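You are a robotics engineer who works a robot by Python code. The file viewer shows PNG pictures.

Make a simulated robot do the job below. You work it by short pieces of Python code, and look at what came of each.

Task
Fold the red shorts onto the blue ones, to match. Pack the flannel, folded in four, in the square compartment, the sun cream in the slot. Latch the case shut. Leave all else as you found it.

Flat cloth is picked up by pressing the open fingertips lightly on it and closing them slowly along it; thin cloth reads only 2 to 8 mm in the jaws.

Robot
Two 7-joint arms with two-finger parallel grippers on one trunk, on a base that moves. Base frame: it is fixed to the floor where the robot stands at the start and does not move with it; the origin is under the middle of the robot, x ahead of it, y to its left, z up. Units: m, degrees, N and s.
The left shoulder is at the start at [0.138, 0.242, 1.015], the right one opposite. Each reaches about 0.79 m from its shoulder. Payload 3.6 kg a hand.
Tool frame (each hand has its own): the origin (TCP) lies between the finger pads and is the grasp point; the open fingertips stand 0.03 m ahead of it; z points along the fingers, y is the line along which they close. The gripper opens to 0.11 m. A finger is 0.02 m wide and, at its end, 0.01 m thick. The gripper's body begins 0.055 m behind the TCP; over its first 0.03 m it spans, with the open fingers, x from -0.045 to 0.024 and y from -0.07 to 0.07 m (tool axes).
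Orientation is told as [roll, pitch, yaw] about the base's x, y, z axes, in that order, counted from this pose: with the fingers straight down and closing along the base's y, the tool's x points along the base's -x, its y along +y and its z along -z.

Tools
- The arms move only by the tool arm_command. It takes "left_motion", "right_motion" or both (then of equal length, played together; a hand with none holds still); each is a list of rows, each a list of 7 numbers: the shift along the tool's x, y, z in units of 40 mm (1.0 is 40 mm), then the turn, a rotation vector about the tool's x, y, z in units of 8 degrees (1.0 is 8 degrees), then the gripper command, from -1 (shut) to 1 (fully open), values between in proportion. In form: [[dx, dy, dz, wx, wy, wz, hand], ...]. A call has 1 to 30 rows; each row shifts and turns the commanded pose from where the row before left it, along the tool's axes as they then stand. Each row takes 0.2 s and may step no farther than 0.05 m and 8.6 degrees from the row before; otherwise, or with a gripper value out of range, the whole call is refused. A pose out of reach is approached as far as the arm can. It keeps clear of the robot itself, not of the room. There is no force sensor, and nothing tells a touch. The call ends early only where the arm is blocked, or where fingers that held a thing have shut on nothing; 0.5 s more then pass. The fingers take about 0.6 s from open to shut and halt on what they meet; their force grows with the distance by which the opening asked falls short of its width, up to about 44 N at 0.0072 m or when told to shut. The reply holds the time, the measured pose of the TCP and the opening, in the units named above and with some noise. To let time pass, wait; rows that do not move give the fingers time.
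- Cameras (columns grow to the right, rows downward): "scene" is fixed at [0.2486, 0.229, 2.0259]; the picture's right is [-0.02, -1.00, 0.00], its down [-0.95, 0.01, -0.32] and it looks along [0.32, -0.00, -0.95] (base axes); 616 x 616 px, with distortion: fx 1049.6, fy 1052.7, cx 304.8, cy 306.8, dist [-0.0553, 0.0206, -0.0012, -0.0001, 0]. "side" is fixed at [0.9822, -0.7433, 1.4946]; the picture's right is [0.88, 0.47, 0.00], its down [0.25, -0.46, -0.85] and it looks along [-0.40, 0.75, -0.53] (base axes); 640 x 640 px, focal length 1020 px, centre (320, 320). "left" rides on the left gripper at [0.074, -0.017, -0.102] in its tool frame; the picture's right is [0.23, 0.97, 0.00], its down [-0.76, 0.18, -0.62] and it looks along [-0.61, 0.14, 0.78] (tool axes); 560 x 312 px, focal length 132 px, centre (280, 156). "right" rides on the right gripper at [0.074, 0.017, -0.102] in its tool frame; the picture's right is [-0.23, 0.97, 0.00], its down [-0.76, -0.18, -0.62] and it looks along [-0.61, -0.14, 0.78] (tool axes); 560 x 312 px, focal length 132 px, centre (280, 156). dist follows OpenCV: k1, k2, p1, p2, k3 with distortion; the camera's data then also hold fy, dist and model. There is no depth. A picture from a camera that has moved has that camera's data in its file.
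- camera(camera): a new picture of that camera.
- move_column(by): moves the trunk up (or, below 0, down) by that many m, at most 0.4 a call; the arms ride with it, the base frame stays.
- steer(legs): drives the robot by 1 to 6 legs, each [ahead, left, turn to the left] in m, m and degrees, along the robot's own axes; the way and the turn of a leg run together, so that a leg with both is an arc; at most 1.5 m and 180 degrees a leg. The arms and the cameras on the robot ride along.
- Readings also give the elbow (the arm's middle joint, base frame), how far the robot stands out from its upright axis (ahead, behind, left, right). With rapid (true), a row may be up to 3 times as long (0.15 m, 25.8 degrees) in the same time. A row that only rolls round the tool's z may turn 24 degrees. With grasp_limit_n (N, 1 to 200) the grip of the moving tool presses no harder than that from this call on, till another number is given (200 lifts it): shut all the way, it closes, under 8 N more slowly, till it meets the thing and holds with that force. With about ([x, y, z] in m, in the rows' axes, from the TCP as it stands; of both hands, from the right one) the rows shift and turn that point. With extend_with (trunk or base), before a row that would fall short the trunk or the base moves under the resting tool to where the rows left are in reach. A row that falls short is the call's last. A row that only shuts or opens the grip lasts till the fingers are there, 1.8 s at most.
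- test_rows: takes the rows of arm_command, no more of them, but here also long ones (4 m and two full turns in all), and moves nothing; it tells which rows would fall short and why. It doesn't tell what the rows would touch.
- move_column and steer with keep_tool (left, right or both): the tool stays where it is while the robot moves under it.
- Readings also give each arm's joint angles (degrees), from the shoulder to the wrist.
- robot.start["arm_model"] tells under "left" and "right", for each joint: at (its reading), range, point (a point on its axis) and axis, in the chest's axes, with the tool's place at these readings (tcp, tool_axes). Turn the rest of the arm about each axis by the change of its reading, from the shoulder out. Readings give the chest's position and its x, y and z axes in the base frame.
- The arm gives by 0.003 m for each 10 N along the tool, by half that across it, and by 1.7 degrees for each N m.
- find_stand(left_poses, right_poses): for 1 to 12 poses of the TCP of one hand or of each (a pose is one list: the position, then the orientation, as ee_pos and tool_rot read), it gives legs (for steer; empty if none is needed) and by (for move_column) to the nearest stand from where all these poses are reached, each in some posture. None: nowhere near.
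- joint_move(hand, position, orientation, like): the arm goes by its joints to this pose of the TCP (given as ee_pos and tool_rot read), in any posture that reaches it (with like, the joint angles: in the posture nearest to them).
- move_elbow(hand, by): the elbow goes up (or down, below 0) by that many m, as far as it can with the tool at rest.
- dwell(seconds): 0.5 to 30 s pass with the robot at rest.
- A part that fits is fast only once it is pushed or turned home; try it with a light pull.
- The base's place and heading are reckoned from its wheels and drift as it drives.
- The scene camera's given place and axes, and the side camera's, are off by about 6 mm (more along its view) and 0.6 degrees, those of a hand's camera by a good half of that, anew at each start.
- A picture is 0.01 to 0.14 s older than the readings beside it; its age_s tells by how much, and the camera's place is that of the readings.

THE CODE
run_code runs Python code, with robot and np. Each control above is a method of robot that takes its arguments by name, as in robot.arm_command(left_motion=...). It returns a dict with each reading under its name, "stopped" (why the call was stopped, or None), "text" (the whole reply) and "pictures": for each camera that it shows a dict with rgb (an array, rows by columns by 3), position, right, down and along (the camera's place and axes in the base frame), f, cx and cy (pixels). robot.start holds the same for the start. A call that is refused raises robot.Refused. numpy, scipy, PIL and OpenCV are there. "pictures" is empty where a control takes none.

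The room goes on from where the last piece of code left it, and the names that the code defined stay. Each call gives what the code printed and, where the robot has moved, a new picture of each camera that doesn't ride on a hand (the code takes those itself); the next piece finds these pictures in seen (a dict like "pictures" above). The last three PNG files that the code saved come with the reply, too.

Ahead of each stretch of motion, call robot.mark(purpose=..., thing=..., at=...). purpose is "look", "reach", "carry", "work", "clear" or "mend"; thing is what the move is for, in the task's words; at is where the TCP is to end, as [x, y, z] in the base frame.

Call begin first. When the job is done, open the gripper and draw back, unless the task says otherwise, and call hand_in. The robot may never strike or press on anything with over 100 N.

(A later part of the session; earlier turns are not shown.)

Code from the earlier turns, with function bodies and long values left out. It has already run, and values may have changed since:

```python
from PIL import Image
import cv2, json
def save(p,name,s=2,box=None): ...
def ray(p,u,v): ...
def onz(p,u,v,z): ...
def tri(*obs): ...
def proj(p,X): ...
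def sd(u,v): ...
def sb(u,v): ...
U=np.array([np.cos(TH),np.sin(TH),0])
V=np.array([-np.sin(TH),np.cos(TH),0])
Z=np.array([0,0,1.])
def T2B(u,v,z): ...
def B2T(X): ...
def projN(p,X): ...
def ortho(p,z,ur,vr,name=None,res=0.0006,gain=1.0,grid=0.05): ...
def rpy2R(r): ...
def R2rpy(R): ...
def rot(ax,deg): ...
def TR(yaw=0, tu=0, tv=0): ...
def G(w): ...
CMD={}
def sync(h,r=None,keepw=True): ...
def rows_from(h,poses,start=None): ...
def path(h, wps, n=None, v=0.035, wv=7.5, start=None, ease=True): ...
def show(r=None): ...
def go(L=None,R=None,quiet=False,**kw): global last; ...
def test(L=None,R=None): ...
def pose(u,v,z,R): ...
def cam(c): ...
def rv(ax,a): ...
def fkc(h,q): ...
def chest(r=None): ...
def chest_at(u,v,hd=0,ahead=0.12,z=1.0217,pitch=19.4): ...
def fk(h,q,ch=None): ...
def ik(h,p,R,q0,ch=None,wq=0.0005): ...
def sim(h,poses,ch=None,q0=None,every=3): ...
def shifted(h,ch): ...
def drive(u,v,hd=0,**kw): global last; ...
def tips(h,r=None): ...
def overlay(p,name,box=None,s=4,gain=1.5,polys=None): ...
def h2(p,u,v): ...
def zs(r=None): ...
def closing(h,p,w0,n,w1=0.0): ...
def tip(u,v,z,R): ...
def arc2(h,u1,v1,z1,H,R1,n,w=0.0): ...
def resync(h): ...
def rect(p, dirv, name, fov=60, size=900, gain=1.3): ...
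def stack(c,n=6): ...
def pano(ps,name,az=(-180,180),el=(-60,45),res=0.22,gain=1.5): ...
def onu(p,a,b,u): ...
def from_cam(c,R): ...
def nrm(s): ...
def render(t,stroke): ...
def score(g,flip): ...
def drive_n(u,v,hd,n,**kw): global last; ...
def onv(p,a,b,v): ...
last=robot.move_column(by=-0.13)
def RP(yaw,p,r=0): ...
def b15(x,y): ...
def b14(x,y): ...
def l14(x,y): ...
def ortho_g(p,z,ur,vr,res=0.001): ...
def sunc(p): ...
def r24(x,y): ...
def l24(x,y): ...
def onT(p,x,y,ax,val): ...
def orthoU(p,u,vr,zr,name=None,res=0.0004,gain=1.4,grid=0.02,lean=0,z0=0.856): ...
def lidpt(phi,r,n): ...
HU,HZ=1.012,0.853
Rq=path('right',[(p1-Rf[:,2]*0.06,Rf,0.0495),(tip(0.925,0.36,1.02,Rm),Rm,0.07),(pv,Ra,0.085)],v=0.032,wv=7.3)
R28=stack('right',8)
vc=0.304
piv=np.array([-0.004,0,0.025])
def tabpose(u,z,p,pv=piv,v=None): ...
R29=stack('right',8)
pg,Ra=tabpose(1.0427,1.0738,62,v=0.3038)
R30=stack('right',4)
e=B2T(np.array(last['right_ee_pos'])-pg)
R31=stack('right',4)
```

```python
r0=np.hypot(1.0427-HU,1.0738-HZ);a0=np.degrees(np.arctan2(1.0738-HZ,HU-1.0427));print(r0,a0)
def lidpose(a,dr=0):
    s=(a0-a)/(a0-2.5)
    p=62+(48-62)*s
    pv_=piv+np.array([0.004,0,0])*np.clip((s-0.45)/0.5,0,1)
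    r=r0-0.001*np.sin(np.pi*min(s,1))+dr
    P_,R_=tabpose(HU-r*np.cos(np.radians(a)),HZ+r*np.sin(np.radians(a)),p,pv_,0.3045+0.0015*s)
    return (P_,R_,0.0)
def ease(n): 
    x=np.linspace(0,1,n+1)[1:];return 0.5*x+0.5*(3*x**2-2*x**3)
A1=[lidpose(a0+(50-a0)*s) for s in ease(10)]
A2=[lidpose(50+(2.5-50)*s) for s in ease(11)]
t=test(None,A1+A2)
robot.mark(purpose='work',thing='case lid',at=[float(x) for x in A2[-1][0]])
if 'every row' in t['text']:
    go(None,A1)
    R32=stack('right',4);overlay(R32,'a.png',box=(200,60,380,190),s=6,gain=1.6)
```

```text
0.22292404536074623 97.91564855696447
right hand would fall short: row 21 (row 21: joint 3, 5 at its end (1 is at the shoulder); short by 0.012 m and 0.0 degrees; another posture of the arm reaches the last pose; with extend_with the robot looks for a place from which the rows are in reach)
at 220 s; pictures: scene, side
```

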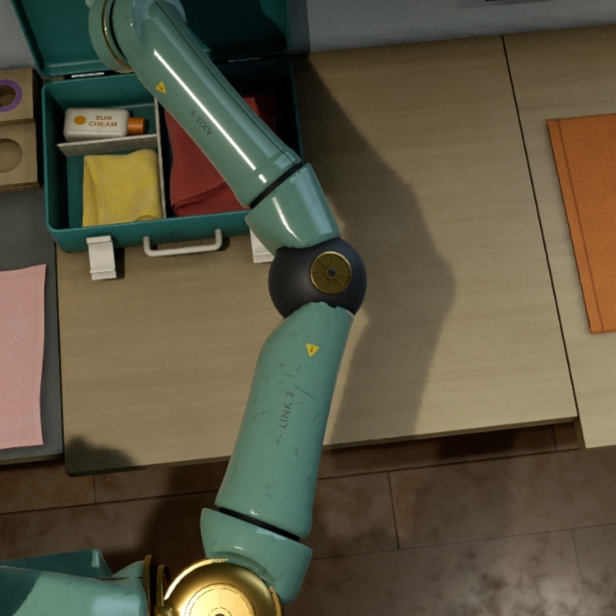

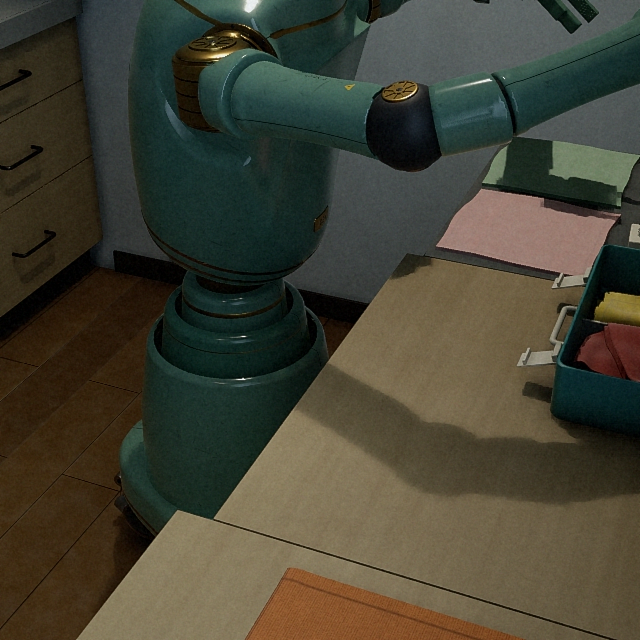

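```python
def lidpose(a,dr=0,pe=43):
    s=(a0-a)/(a0-2.5)
    p=62+(pe-62)*s
    pv_=piv+np.array([0.004,0,0.001])*np.clip((s-0.45)/0.5,0,1)
    r=r0-0.001*np.sin(np.pi*min(s,1))+dr
    P_,R_=tabpose(HU-r*np.cos(np.radians(a)),HZ+r*np.sin(np.radians(a)),p,pv_,0.3045+0.0015*s)
    return (P_,R_,0.0)
for pe in (44,41):
    A1=[lidpose(a0+(50-a0)*s,pe=pe) for s in ease(10)]
    A2=[lidpose(50+(2.5-50)*s,pe=pe) for s in ease(11)]
    t=test(None,A1+A2+[lidpose(1,pe=pe)])
    sim('right',A1+A2,every=5)
```

```text
every row is in reach
0 [1.0108 0.3045 1.0905] [ 109.   29.  -75.   66. -152.   68.   25.] err 0.0 0.0 elb [0.61 0.16 1.1 ]
5 [0.9103 0.305  1.0761] [ 111.   43.  -78.   96. -155.   85.   32.] err 0.0 0.0 elb [0.57 0.09 1.1 ]
10 [0.8436 0.3053 1.0341] [ 109.   51.  -81.  113. -157.   92.   38.] err 0.0 0.0 elb [0.54 0.06 1.09]
15 [0.7901 0.3057 0.96  ] [ 103.   56.  -84.  125. -163.   93.   46.] err 0.0 0.0 elb [0.52 0.05 1.07]
20 [0.7712 0.306  0.8814] [ 114.   54. -112.  126. -163.   79.   66.] err 0.0 0.0 elb [0.53 0.05 1.1 ]
every row is in reach
0 [1.0108 0.3045 1.0905] [ 109.   29.  -75.   66. -151.   68.   25.] err 0.0 0.0 elb [0.61 0.16 1.1 ]
5 [0.9105 0.305  1.0764] [ 111.   43.  -79.   95. -154.   85.   31.] err 0.0 0.0 elb [0.57 0.1  1.11]
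10 [0.8441 0.3053 1.0346] [ 110.   50.  -81.  112. -155.   92.   37.] err 0.0 0.0 elb [0.55 0.07 1.1 ]
15 [0.7908 0.3057 0.9608] [ 104.   55.  -84.  123. -160.   94.   44.] err 0.0 0.0 elb [0.53 0.05 1.07]
20 [0.7722 0.306  0.8823] [  99.   56.  -93.  124. -163.   88.   52.] err 0.0 0.0 elb [0.52 0.05 1.05]
at 220 s; pictures: scene, side
```

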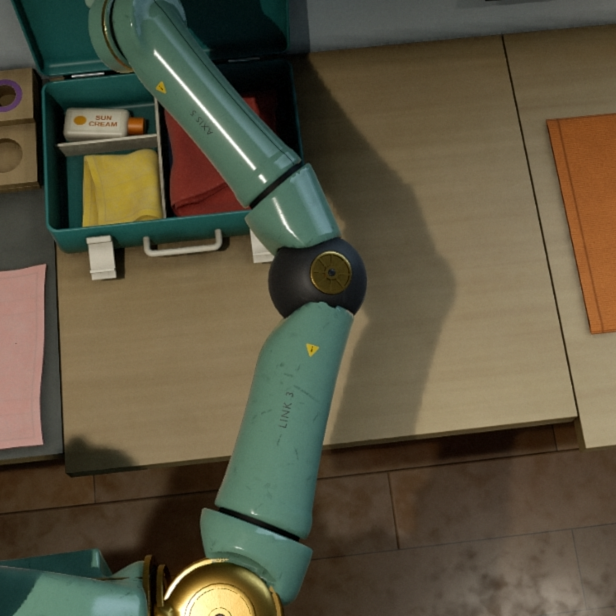

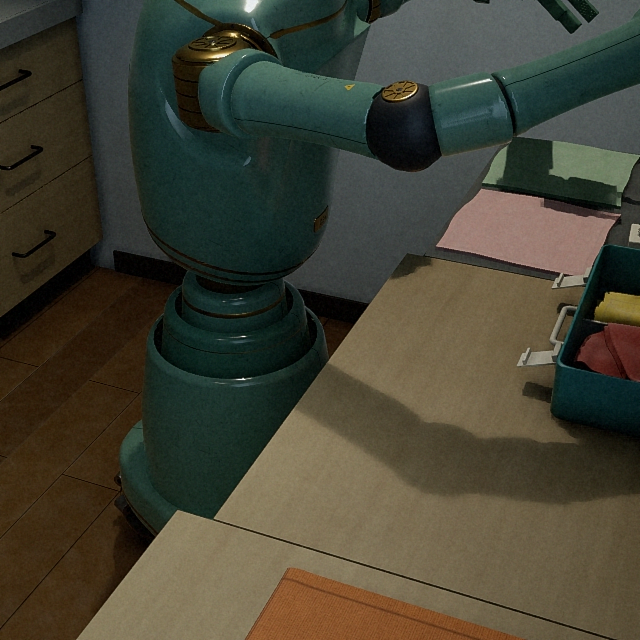

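```python
pe=42
A1=[lidpose(a0+(50-a0)*s,pe=pe) for s in ease(10)]
A2=[lidpose(50+(2.5-50)*s,pe=pe) for s in ease(11)]
robot.mark(purpose='work',thing='case lid',at=[float(x) for x in A2[-1][0]])
go(None,A1)
R32=stack('right',4);overlay(R32,'a.png',box=(200,60,380,190),s=6,gain=1.6)
```

```text
left T [0.6754 0.737  1.0901] err mm [-0.1  0.1  0.1] rot [0.6, -51.9, -7.1] w 0.0582 q [110.3, 61.7, -60.8, 141.0, 104.2, -106.3, 97.6] elbow [0.473  1.0312 1.1028]
right T [0.8502 0.3062 1.0413] err mm [-1.6  1.   0. ] rot [0.2, 52.0, -174.3] w 0.0598 q [109.4, 49.5, -79.4, 110.6, -156.1, 92.4, 36.0] elbow [0.548  0.0678 1.0959]
t 222.6 base [0.1476, 0.5375, 6.6] chest [0.2447, 0.5497, 1.0787] stopped None
at 223 s; pictures: scene, side, a.png
```

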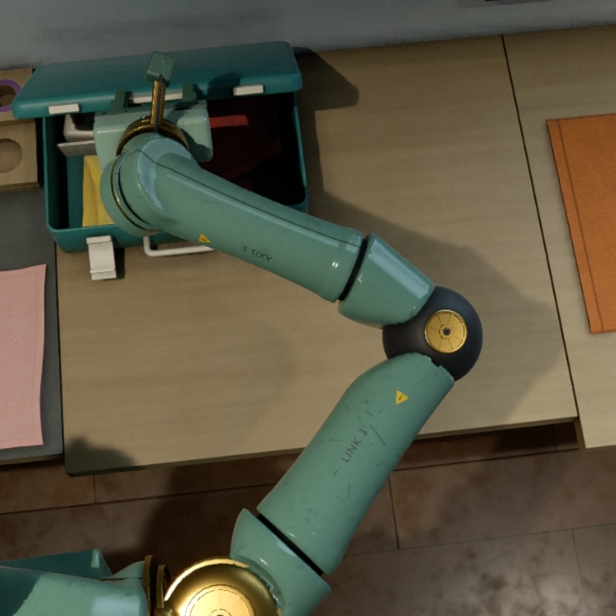

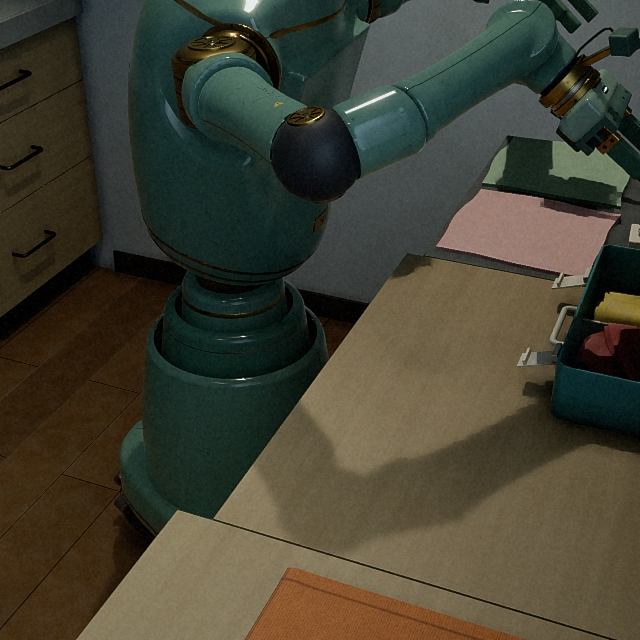

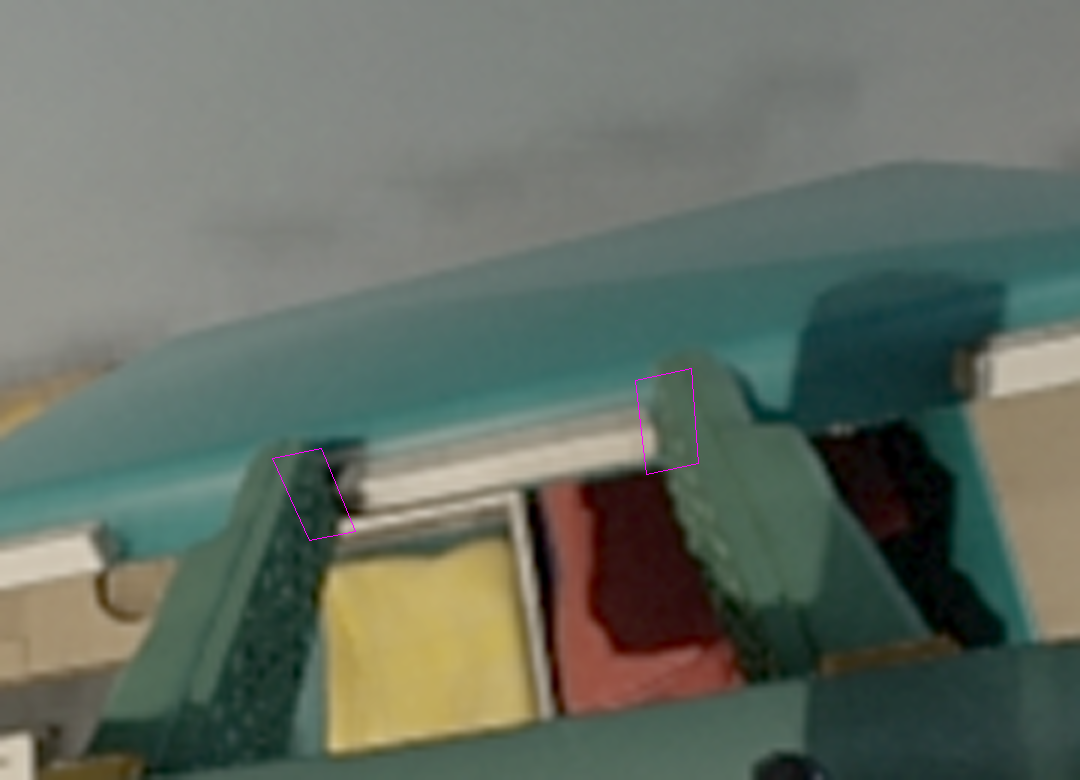

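```python
A2=[lidpose(50+(2.5-50)*s,dr=0.0015*s,pe=pe) for s in ease(12)]
go(None,A2)
R33=stack('right',6);overlay(R33,'a.png',box=(140,40,460,200),s=4,gain=1.4)
sd=stack('side',4);overlay(sd,'b.png',box=(490,220,640,440),s=5,gain=1.6,polys=[])
```

```text
left T [0.6756 0.7367 1.0898] err mm [ 0.1 -0.1 -0.2] rot [0.6, -51.9, -7.1] w 0.0582 q [110.0, 61.8, -60.9, 141.1, 103.9, -106.1, 97.5] elbow [0.4731 1.0313 1.104 ]
right T [0.7701 0.3058 0.8829] err mm [-0.3 -0.2  0.8] rot [-0.2, 42.5, -174.8] w 0.0598 q [102.1, 55.9, -97.1, 125.7, -164.2, 86.2, 55.9] elbow [0.5226 0.044  1.0611]
t 225.5 base [0.1475, 0.5375, 6.6] chest [0.2447, 0.5497, 1.0797] stopped None
at 225 s; pictures: scene, side, a.png, b.png
```

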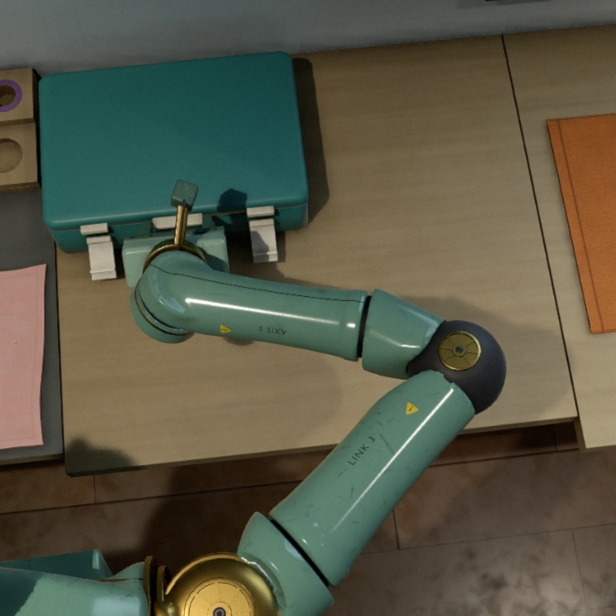

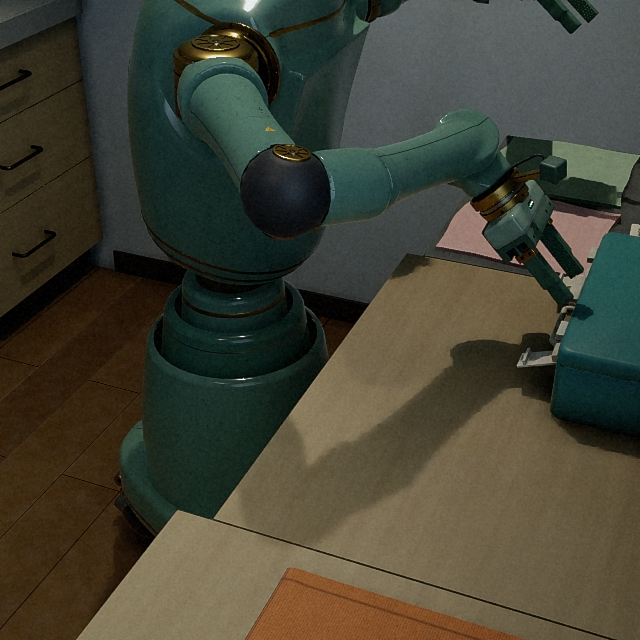

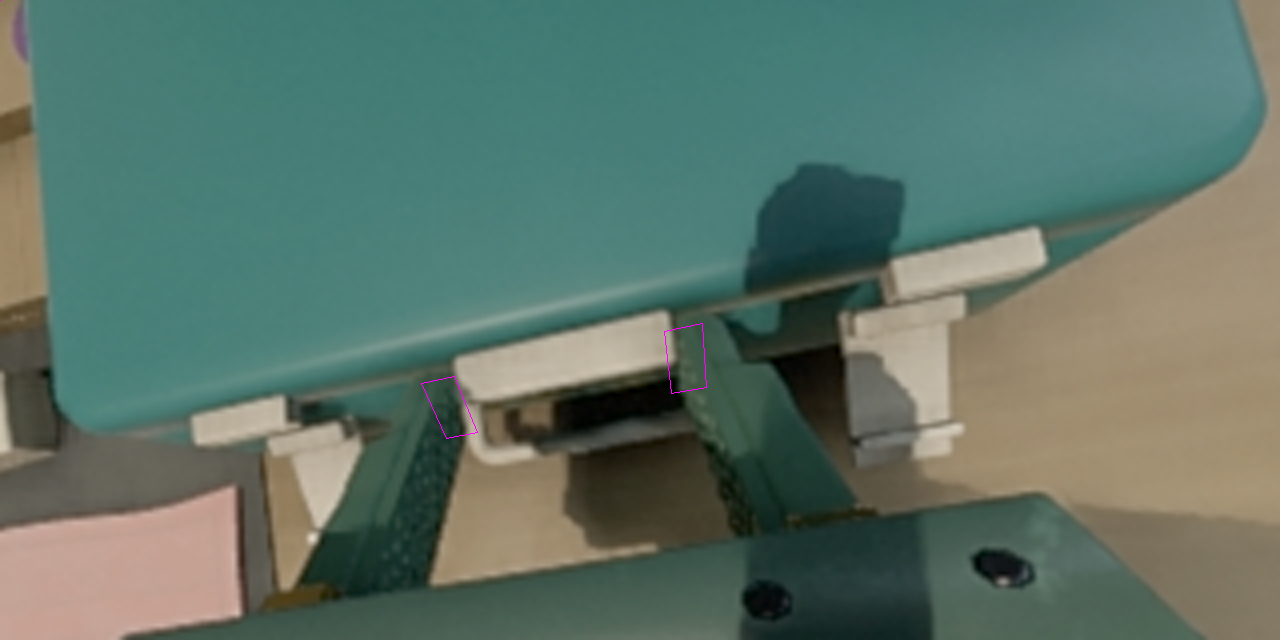

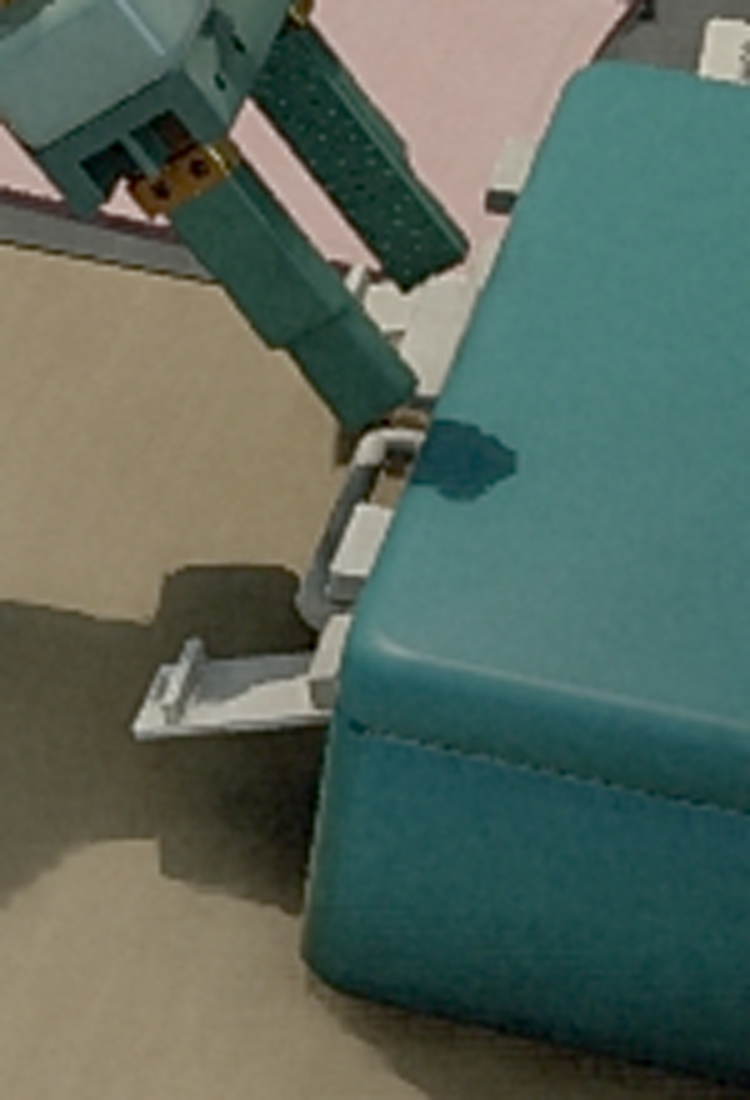

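```python
def orthoV(p,v,ur,zr,name=None,res=0.00015,gain=1.5,grid=0.01):
    zs_=np.arange(zr[1],zr[0],-res);us=np.arange(ur[0],ur[1],res);zz,uu=np.meshgrid(zs_,us,indexing='ij')
    X=uu[...,None]*U+v*V+zz[...,None]*Z
    a,b=projN(p,X);im=cv2.remap(p['rgb'],a.astype(np.float32),b.astype(np.float32),cv2.INTER_CUBIC)
    im=np.clip(255*(im/255.)**(1/gain),0,255).astype(np.uint8);ov=im.copy()
    for z in np.arange(np.ceil(zr[0]/grid)*grid,zr[1],grid):
        r=int(round((zr[1]-z)/res));cv2.line(ov,(0,r),(im.shape[1],r),(255,255,255),1)
        for I in (im,ov): cv2.putText(I,'%.2f'%z,(2,r-2),0,0.45,(255,255,0),1)
    for u in np.arange(np.ceil(ur[0]/grid)*grid,ur[1],grid):
        c=int(round((u-ur[0])/res));cv2.line(ov,(c,0),(c,im.shape[0]),(255,255,255),1)
        for I in (im,ov): cv2.putText(I,'%.2f'%u,(c+2,14),0,0.45,(255,255,0),1)
    im=cv2.addWeighted(im,0.8,ov,0.2,0)
    if name: Image.fromarray(im).save(name)
    return im
sd=stack('side',12);R33=stack('right',8)
orthoV(sd,0.18,(0.70,0.84),(0.76,0.90),'a.png')
ortho(R33,0.81,(0.70,0.83),(0.15,0.27),'b.png',0.00015,1.2,0.01)
orthoV(R33,0.2215,(0.70,0.84),(0.76,0.90),'c.png',gain=1.2)
print(B2T(R33['position']),B2T(sd['position']))
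```

```text
[0.7555 0.2891 1.0097] [ 0.9064 -0.834   1.4946]
at 225 s; pictures: a.png, b.png, c.png
```

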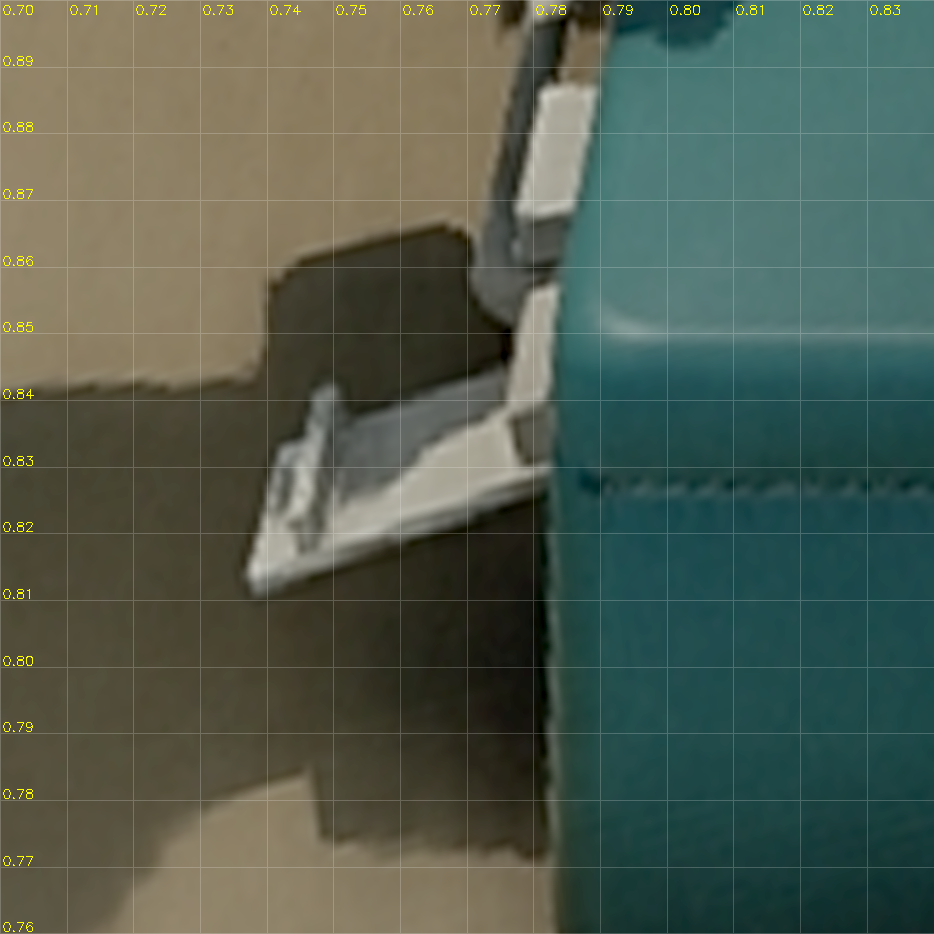

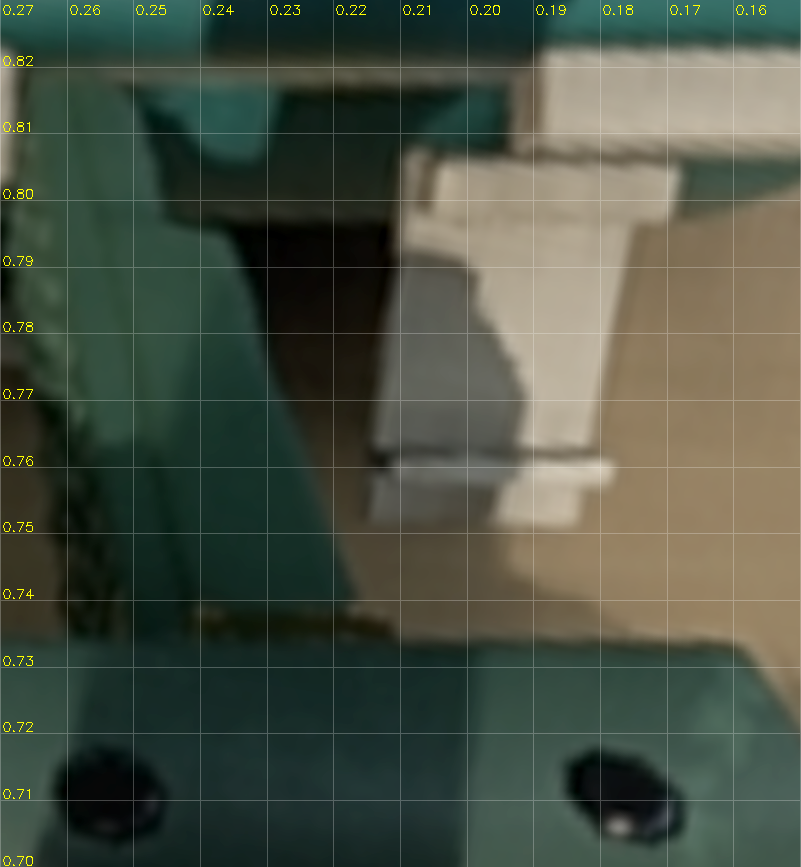

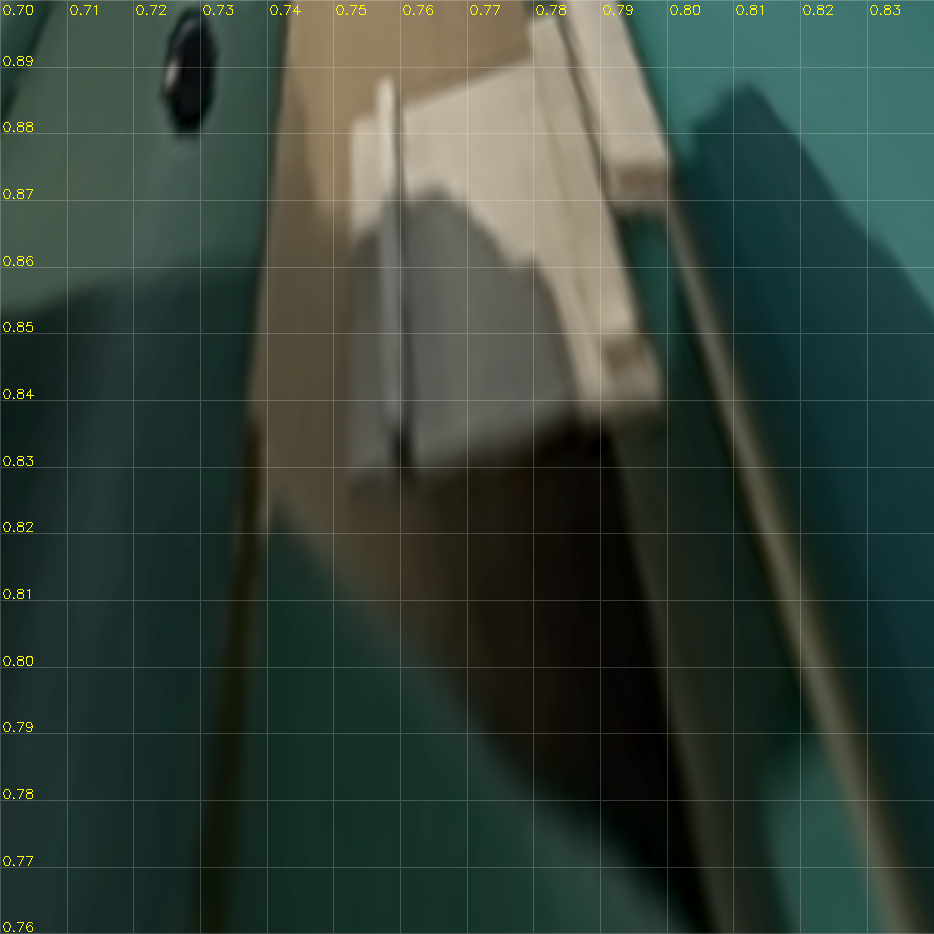

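```python
q0=np.array(last['right_joint angles'])
for v in (0.204,0.405):
  for tu,tv in [(45,0),(40,0),(35,0),(45,15),(45,25),(40,15),(40,25),(50,25)]:
    out=[]
    R_=TR(-180,tu,tv)
    for (u,z) in [(0.73,0.79),(0.75,0.79),(0.745,0.84),(0.78,0.865)]:
        q,e,a=ik('right',tip(u,v,z,R_),R_,q0)
        out.append((q.round().astype(int).tolist() if (u,z)==(0.73,0.79) else '',round(e*1000,1)))
    print(v,tu,tv,out)
ql=np.array(last['left_joint angles'])
for tu,tv in [(45,0),(45,-15),(55,0)]:
    R_=TR(0,tu,tv);out=[]
    for (u,z) in [(0.73,0.79),(0.78,0.865)]:
        q,e,a=ik('left',tip(u,0.405,z,R_),R_,ql);out.append((q.round().astype(int).tolist(),round(e*1000,1)))
    print('left',tu,tv,out)
```

```text
0.204 45 0 [([60, 79, -67, 130, -163, 63, 49], np.float64(7.9)), ('', np.float64(6.4)), ('', np.float64(1.6)), ('', np.float64(0.0))]
0.204 40 0 [([108, 76, -117, 130, -163, 63, 59], np.float64(2.5)), ('', np.float64(0.9)), ('', np.float64(0.0)), ('', np.float64(0.0))]
0.204 35 0 [([95, 76, -102, 129, -158, 69, 51], np.float64(0.0)), ('', np.float64(0.0)), ('', np.float64(0.0)), ('', np.float64(0.0))]
0.204 45 15 [([42, 82, -53, 129, -163, 47, 65], np.float64(0.0)), ('', np.float64(0.0)), ('', np.float64(0.0)), ('', np.float64(0.0))]
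0.204 45 25 [([89, 86, -104, 126, -160, 29, 81], np.float64(0.0)), ('', np.float64(0.0)), ('', np.float64(0.0)), ('', np.float64(0.0))]
0.204 40 15 [([92, 83, -102, 127, -153, 45, 63], np.float64(0.0)), ('', np.float64(0.0)), ('', np.float64(0.0)), ('', np.float64(0.0))]
0.204 40 25 [([92, 86, -104, 124, -141, 30, 64], np.float64(0.0)), ('', np.float64(0.0)), ('', np.float64(0.0)), ('', np.float64(0.0))]
0.204 50 25 [([2, 77, -14, 127, -163, 35, 69], np.float64(0.0)), ('', np.float64(0.0)), ('', np.float64(0.0)), ('', np.float64(0.0))]
0.405 45 0 [([132, 9, -146, 128, -163, 73, 122], np.float64(4.8)), ('', np.float64(3.3)), ('', np.float64(0.0)), ('', np.float64(0.0))]
0.405 40 0 [([128, 17, -141, 128, -163, 74, 112], np.float64(0.0)), ('', np.float64(0.0)), ('', np.float64(0.0)), ('', np.float64(0.0))]
0.405 35 0 [([112, 32, -119, 126, -163, 87, 83], np.float64(0.0)), ('', np.float64(0.0)), ('', np.float64(0.0)), ('', np.float64(0.0))]
0.405 45 15 [([130, 24, -142, 128, -163, 63, 121], np.float64(12.8)), ('', np.float64(10.9)), ('', np.float64(5.8)), ('', np.float64(0.0))]
0.405 45 25 [([89, 54, -96, 128, -163, 63, 83], np.float64(15.0)), ('', np.float64(12.6)), ('', np.float64(8.5)), ('', np.float64(2.4))]
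0.405 40 15 [([124, 33, -135, 128, -163, 63, 111], np.float64(6.9)), ('', np.float64(4.9)), ('', np.float64(0.0)), ('', np.float64(0.0))]
0.405 40 25 [([92, 53, -101, 128, -163, 63, 85], np.float64(8.4)), ('', np.float64(6.2)), ('', np.float64(1.9)), ('', np.float64(0.0))]
0.405 50 25 [([70, 56, -76, 128, -163, 62, 71], np.float64(21.4)), ('', np.float64(19.0)), ('', np.float64(15.2)), ('', np.float64(8.8))]
left 45 0 [([87, -9, -98, 90, 66, -115, 139], np.float64(0.0)), ([95, -9, -90, 85, 72, -113, 129], np.float64(0.0))]
left 45 -15 [([79, -1, -91, 98, 51, -106, 138], np.float64(0.0)), ([90, -2, -86, 94, 61, -103, 131], np.float64(0.0))]
left 55 0 [([86, -11, -103, 91, 58, -119, 146], np.float64(0.0)), ([92, -9, -93, 89, 61, -117, 134], np.float64(0.0))]
at 225 s; pictures: none, as the robot has not moved
```

```python
def RL(h,p,psi):
    R_=TR(-180 if h=='right' else 0,p,0)
    n=R_[:,0]*(1 if h=='right' else -1)   # normal of the upper finger face
    Rr=rot(n,psi if h=='right' else -psi)@R_
    return Rr
print(B2T(RL('right',50,20)[:,2]),B2T(RL('left',50,20)[:,2]))
for h,v,q_ in (('right',0.204,q0),('left',0.405,ql)):
  for p,psi in [(50,0),(50,10),(50,15),(50,20),(50,25),(55,20),(55,25),(47,12)]:
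    out=[];R_=RL(h,p,psi)
    for (u,z) in [(0.735,0.80),(0.755,0.788),(0.745,0.84),(0.785,0.86)]:
        q,e,a=ik(h,tip(u,v,z,R_),R_,q_)
        out.append((q.round().astype(int).tolist() if z in(0.788,0.86) else '',float(round(e*1000,1))))
    print(h,p,psi,out)
```

```text
[ 0.7198  0.342  -0.604 ] [ 0.7198 -0.342  -0.604 ]
right 50 0 [('', 11.3), ([30, 72, -33, 125, -163, 61, 37], 10.8), ('', 7.2), ([116, 74, -116, 127, -163, 62, 60], 2.4)]
right 50 10 [('', 0.0), ([16, 68, -19, 125, -163, 53, 35], 0.0), ('', 0.0), ([98, 80, -98, 125, -153, 47, 52], 0.0)]
right 50 15 [('', 0.0), ([60, 82, -72, 123, -163, 34, 60], 0.0), ('', 0.0), ([98, 82, -98, 122, -143, 39, 47], 0.0)]
right 50 20 [('', 0.0), ([89, 83, -104, 120, -158, 22, 64], 0.0), ('', 0.0), ([98, 83, -99, 120, -130, 31, 38], 0.0)]
right 50 25 [('', 0.0), ([94, 83, -110, 116, -140, 12, 51], 0.0), ('', 0.0), ([97, 84, -98, 116, -112, 25, 22], 0.0)]
right 55 20 [('', 0.0), ([29, 81, -43, 120, -163, 22, 59], 0.0), ('', 0.0), ([97, 84, -101, 121, -144, 25, 50], 0.0)]
right 55 25 [('', 0.0), ([60, 84, -77, 117, -163, 11, 69], 0.0), ('', 0.0), ([98, 85, -103, 118, -123, 18, 33], 0.0)]
right 47 12 [('', 0.0), ([87, 81, -99, 124, -163, 39, 62], 0.0), ('', 0.0), ([99, 80, -97, 123, -143, 47, 45], 0.0)]
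left 50 0 [('', 0.0), ([83, -9, -97, 87, 56, -113, 134], 0.0), ('', 0.0), ([93, -9, -92, 86, 65, -113, 130], 0.0)]
left 50 10 [('', 0.0), ([81, -2, -95, 94, 47, -101, 127], 0.0), ('', 0.0), ([90, -2, -89, 94, 57, -102, 123], 0.0)]
left 50 15 [('', 0.0), ([80, 2, -93, 97, 42, -94, 122], 0.0), ('', 0.0), ([88, 2, -88, 97, 53, -96, 118], 0.0)]
left 50 20 [('', 0.0), ([78, 5, -92, 99, 38, -87, 118], 0.0), ('', 0.0), ([86, 5, -86, 99, 49, -89, 113], 0.0)]
left 50 25 [('', 0.0), ([76, 8, -90, 101, 34, -79, 112], 0.0), ('', 0.0), ([84, 8, -84, 101, 46, -82, 108], 0.0)]
left 55 20 [('', 0.0), ([78, 5, -95, 100, 31, -87, 120], 0.0), ('', 0.0), ([86, 5, -88, 100, 42, -89, 115], 0.0)]
left 55 25 [('', 0.0), ([76, 8, -93, 102, 27, -79, 115], 0.0), ('', 0.0), ([83, 8, -86, 102, 39, -82, 110], 0.0)]
left 47 12 [('', 0.0), ([81, 0, -93, 95, 48, -98, 123], 0.0), ('', 0.0), ([90, -1, -87, 94, 59, -99, 119], 0.0)]
at 225 s; pictures: none, as the robot has not moved
```

```python
RR=RL('right',48,18);RLf=RL('left',50,4)
sync('left');CMD['left'][2]=0.058
pc,Rc_,_=CMD['right']
rel=[(pc,Rc_,0.072),(pc,Rc_,0.072)]
preR=tip(0.730,0.206,0.798,RR);preL=tip(0.716,0.403,0.808,RLf)
Rq=path('right',[(pc-Rc_[:,2]*0.03-U*0.01,Rc_,0.066),(tip(0.732,0.235,0.85,RR),RR,0.02),(preR,RR,0.0)],start=list(rel[-1]),n=14)
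Lq=path('left',[(tip(0.705,0.50,0.91,RLf),RLf,0.02),(preL,RLf,0.0)],n=16)
Rq=rel+Rq
t=test(Lq,Rq);sim('right',Rq,every=3);sim('left',Lq,every=3)
print(min(np.linalg.norm(a[0]-b[0]) for a,b in zip(Lq,Rq)))
```

```text
every row is in reach
0 [0.7704 0.306  0.8821] [ 104.   56.  -99.  125. -163.   85.   57.] err 0.0 0.0 elb [0.52 0.05 1.07]
3 [0.7496 0.3068 0.8998] [ 106.   57.  -99.  130. -163.   89.   56.] err 0.0 0.0 elb [0.52 0.04 1.08]
6 [0.7278 0.2887 0.8992] [ 104.   67.  -98.  136. -161.   79.   57.] err 0.0 0.0 elb [0.47 0.01 1.07]
9 [0.7131 0.2397 0.8785] [  99.   83.  -99.  135. -154.   51.   55.] err 0.0 0.0 elb [ 0.39 -0.02  1.06]
12 [0.7094 0.21   0.8486] [  95.   87. -103.  130. -151.   35.   54.] err 0.0 0.0 elb [ 0.37 -0.03  1.06]
15 [0.7088 0.1967 0.8171] [  91.   87. -105.  126. -157.   29.   61.] err 0.0 0.0 elb [ 0.37 -0.03  1.06]
0 [0.6755 0.7234 1.083 ] [ 110.   59.  -63.  142.  103. -108.  102.] err 0.0 0.0 elb [0.49 1.02 1.11]
3 [0.6757 0.6467 1.0385] [ 112.   41.  -76.  142.   96. -118.  126.] err 0.0 0.0 elb [0.56 0.96 1.11]
6 [0.678  0.5749 0.9883] [ 110.   25.  -87.  135.   90. -125.  143.] err 0.0 0.0 elb [0.6  0.87 1.1 ]
9 [0.6817 0.5076 0.934 ] [ 105.   10.  -94.  124.   84. -127.  152.] err 0.0 0.0 elb [0.62 0.8  1.07]
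12 [0.6875 0.4454 0.8737] [  98.   -1.  -99.  110.   74. -122.  150.] err 0.0 0.0 elb [0.62 0.74 1.03]
15 [0.6931 0.4051 0.8272] [  93.   -9. -103.   98.   65. -114.  146.] err 0.0 0.0 elb [0.61 0.7  1.  ]
0.20920166584720995
at 225 s; pictures: scene, side
```

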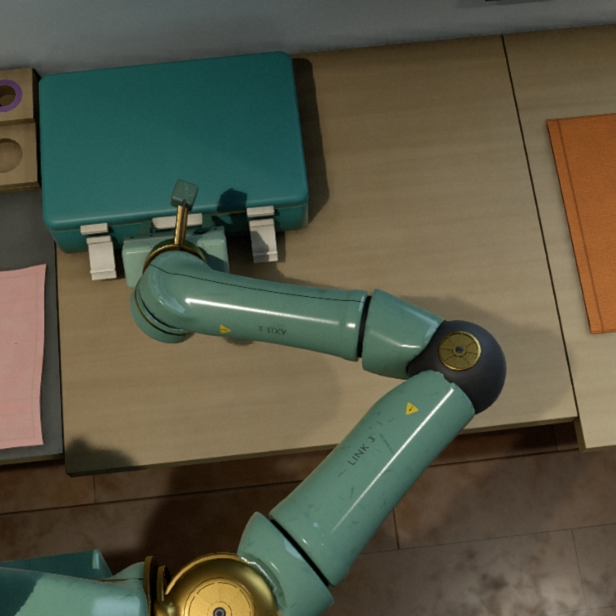

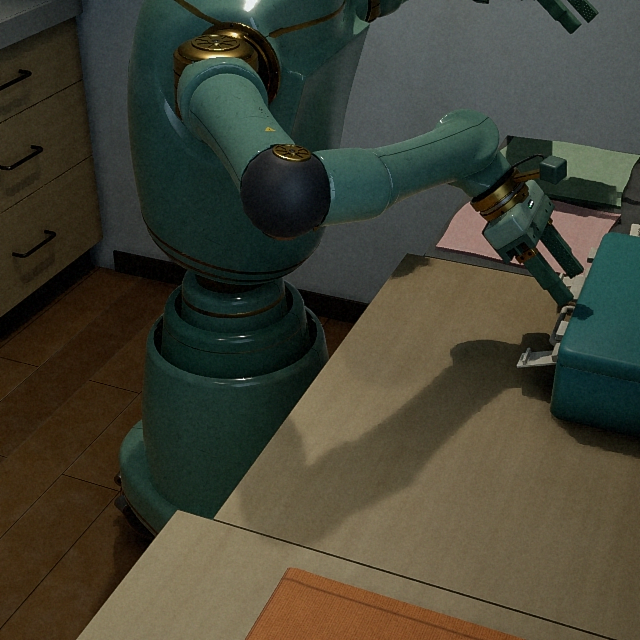

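```python
robot.mark(purpose='reach',thing='case latches',at=[float(x) for x in preR])
go(Lq,Rq)
R34=stack('right',8);L34=stack('left',8)
overlay(R34,'a.png',box=(190,30,370,190),s=6,gain=1.3)
overlay(L34,'b.png',box=(190,30,370,190),s=6,gain=1.4)
sd=stack('side',10);orthoV(sd,0.18,(0.68,0.84),(0.76,0.90),'c.png')
```

```text
left T [0.6923 0.4043 0.828 ] err mm [-0.7 -0.8  0.8] rot [-4.3, -50.0, 5.8] w 0.0 q [92.2, -8.6, -102.5, 98.0, 65.4, -115.4, 146.5] elbow [0.6064 0.6972 1.0001]
right T [0.7084 0.1973 0.8165] err mm [-0.4  0.6 -0.6] rot [-18.4, 47.9, -174.9] w 0.0269 q [85.0, 87.1, -98.6, 126.7, -157.0, 28.8, 60.1] elbow [ 0.366  -0.0272  1.0539]
t 229.1 base [0.1476, 0.5375, 6.7] chest [0.2452, 0.5494, 1.0787] stopped None
at 230 s; pictures: scene, side, a.png, b.png, c.png
```

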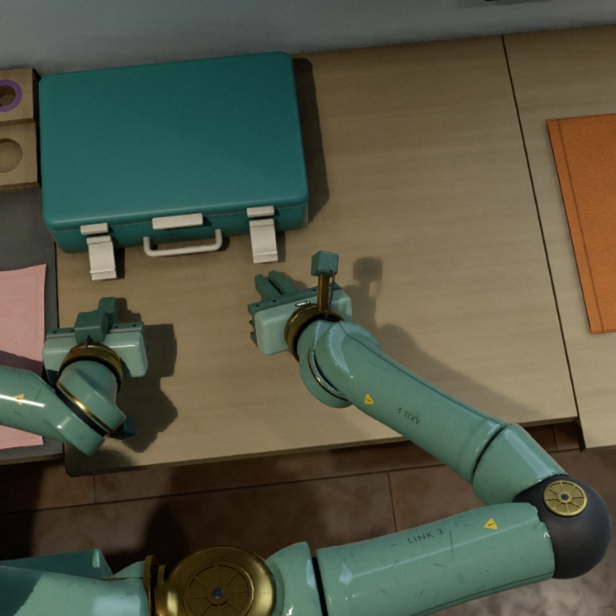

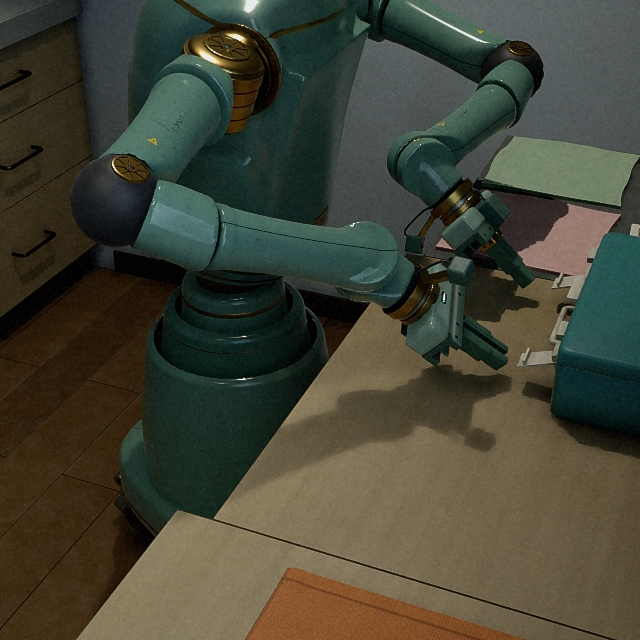

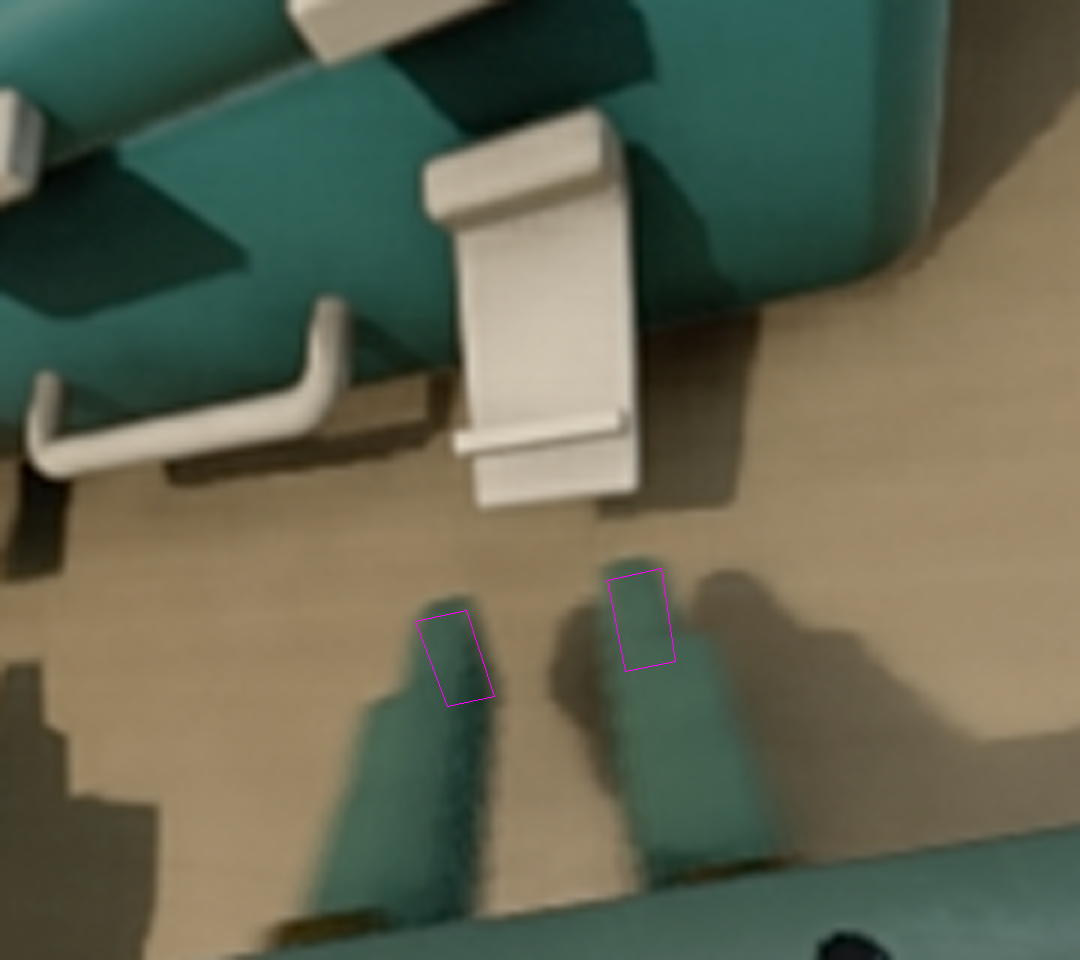

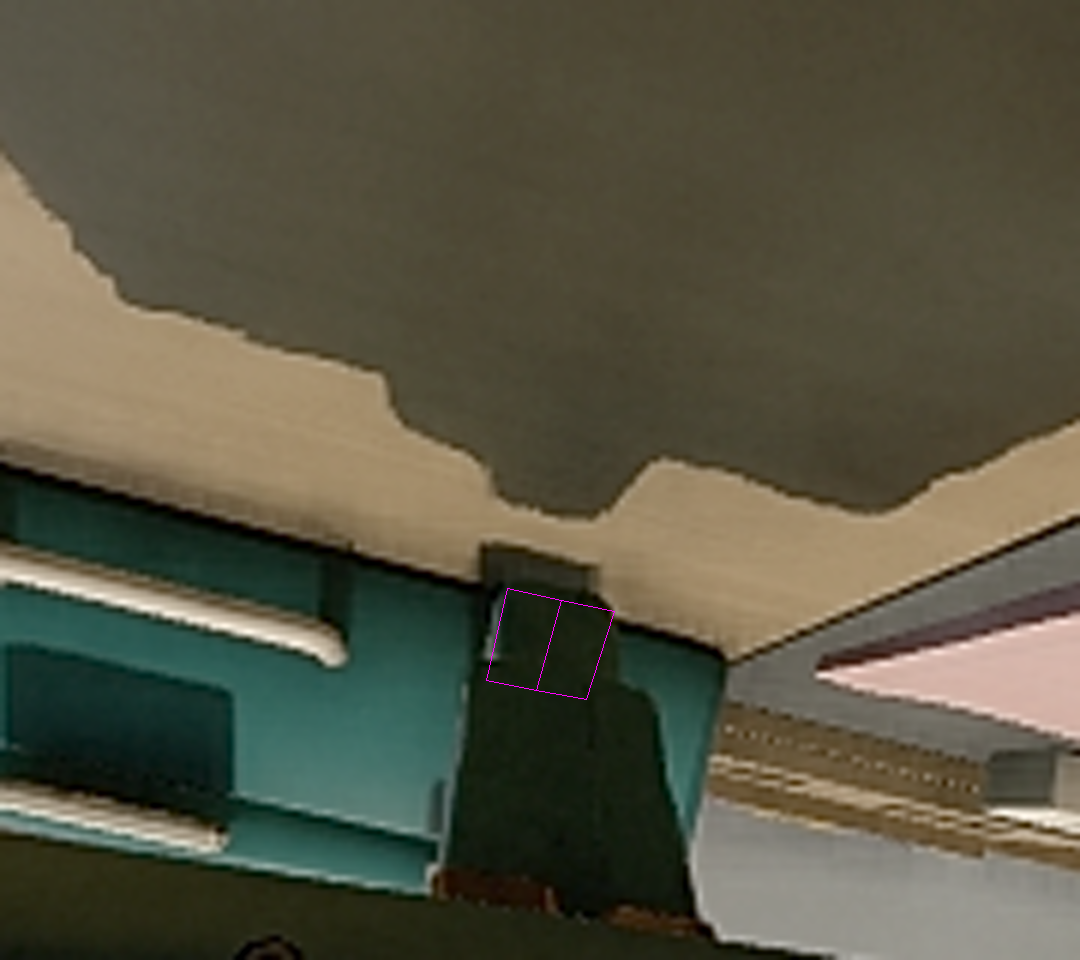

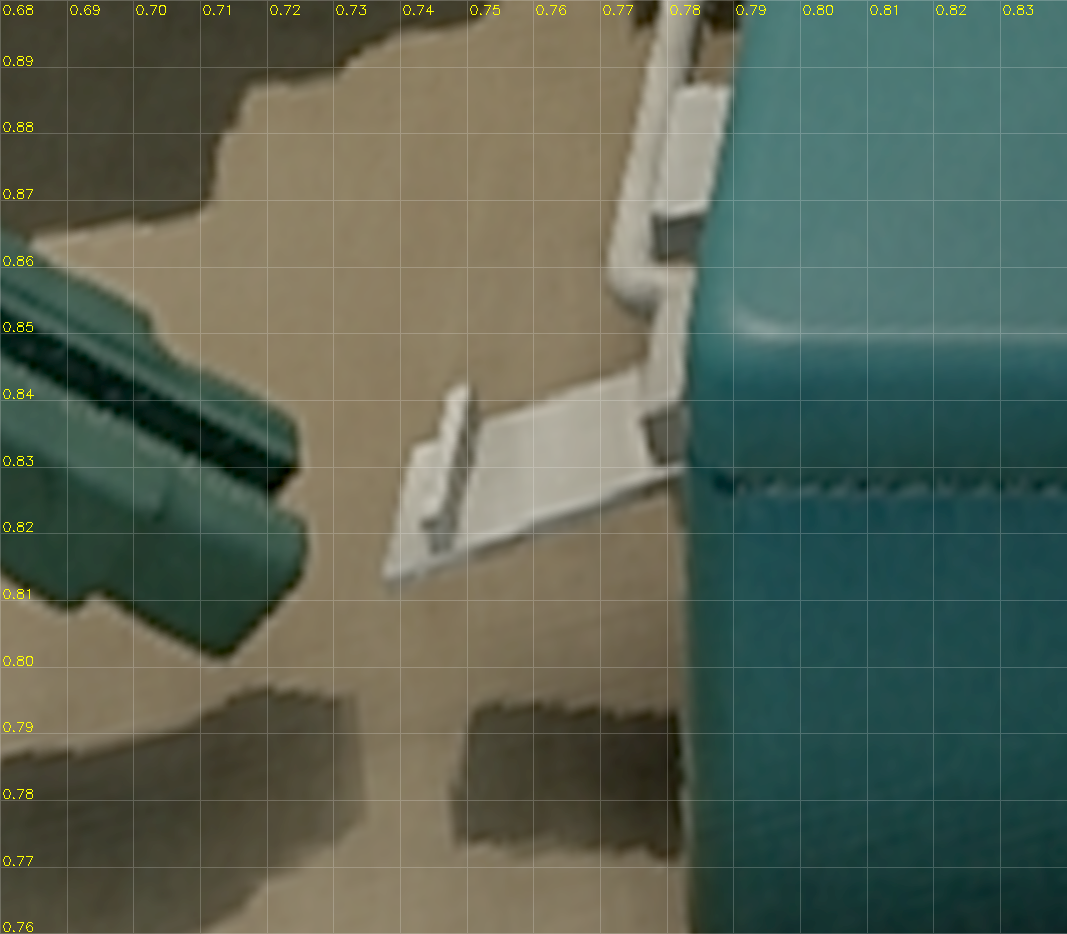

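```python
def r34(x,y): return (R34,190+(x+.5)/6-.5,30+(y+.5)/6-.5)
def r33T(u,v): 
    a=proj(R33,T2B(u,v,0.81));return (R33,a[0],a[1])
for nm,obs in [('tipL',[r34(479,505),r33T(0.7517,0.2145)]),('tipR',[r34(637,488),r33T(0.7517,0.1835)]),('mount front R',[r34(598,160),r33T(0.797,0.1695)]),('mount back R',[r34(592,108),r33T(0.8055,0.168)]),('mount front L',[r34(438,222),r33T(0.797,0.2055)])]:
    X,e=tri(*obs);print(nm,B2T(X).round(4),np.round(e,4))
sc=stack('scene',8)
overlay(sc,'a.png',box=(60,210,160,330),s=8,gain=1.3,polys=[])
overlay(sd,'b.png',box=(495,245,605,315),s=10,gain=1.5,polys=[])
print(B2T(R34['position']),B2T(L34['position']))
```

```text
tipL [0.7515 0.2157 0.8127] [0.0002 0.0002]
tipR [0.7513 0.1856 0.8132] [0.0005 0.0005]
mount front R [0.7906 0.1869 0.8379] [0.0008 0.0008]
mount back R [0.7971 0.1873 0.8403] [0.001 0.001]
mount front L [0.7915 0.216  0.8339] [0.0007 0.0007]
[0.6889 0.1493 0.9345] [0.5678 0.393  0.8363]
at 230 s; pictures: a.png, b.png
```

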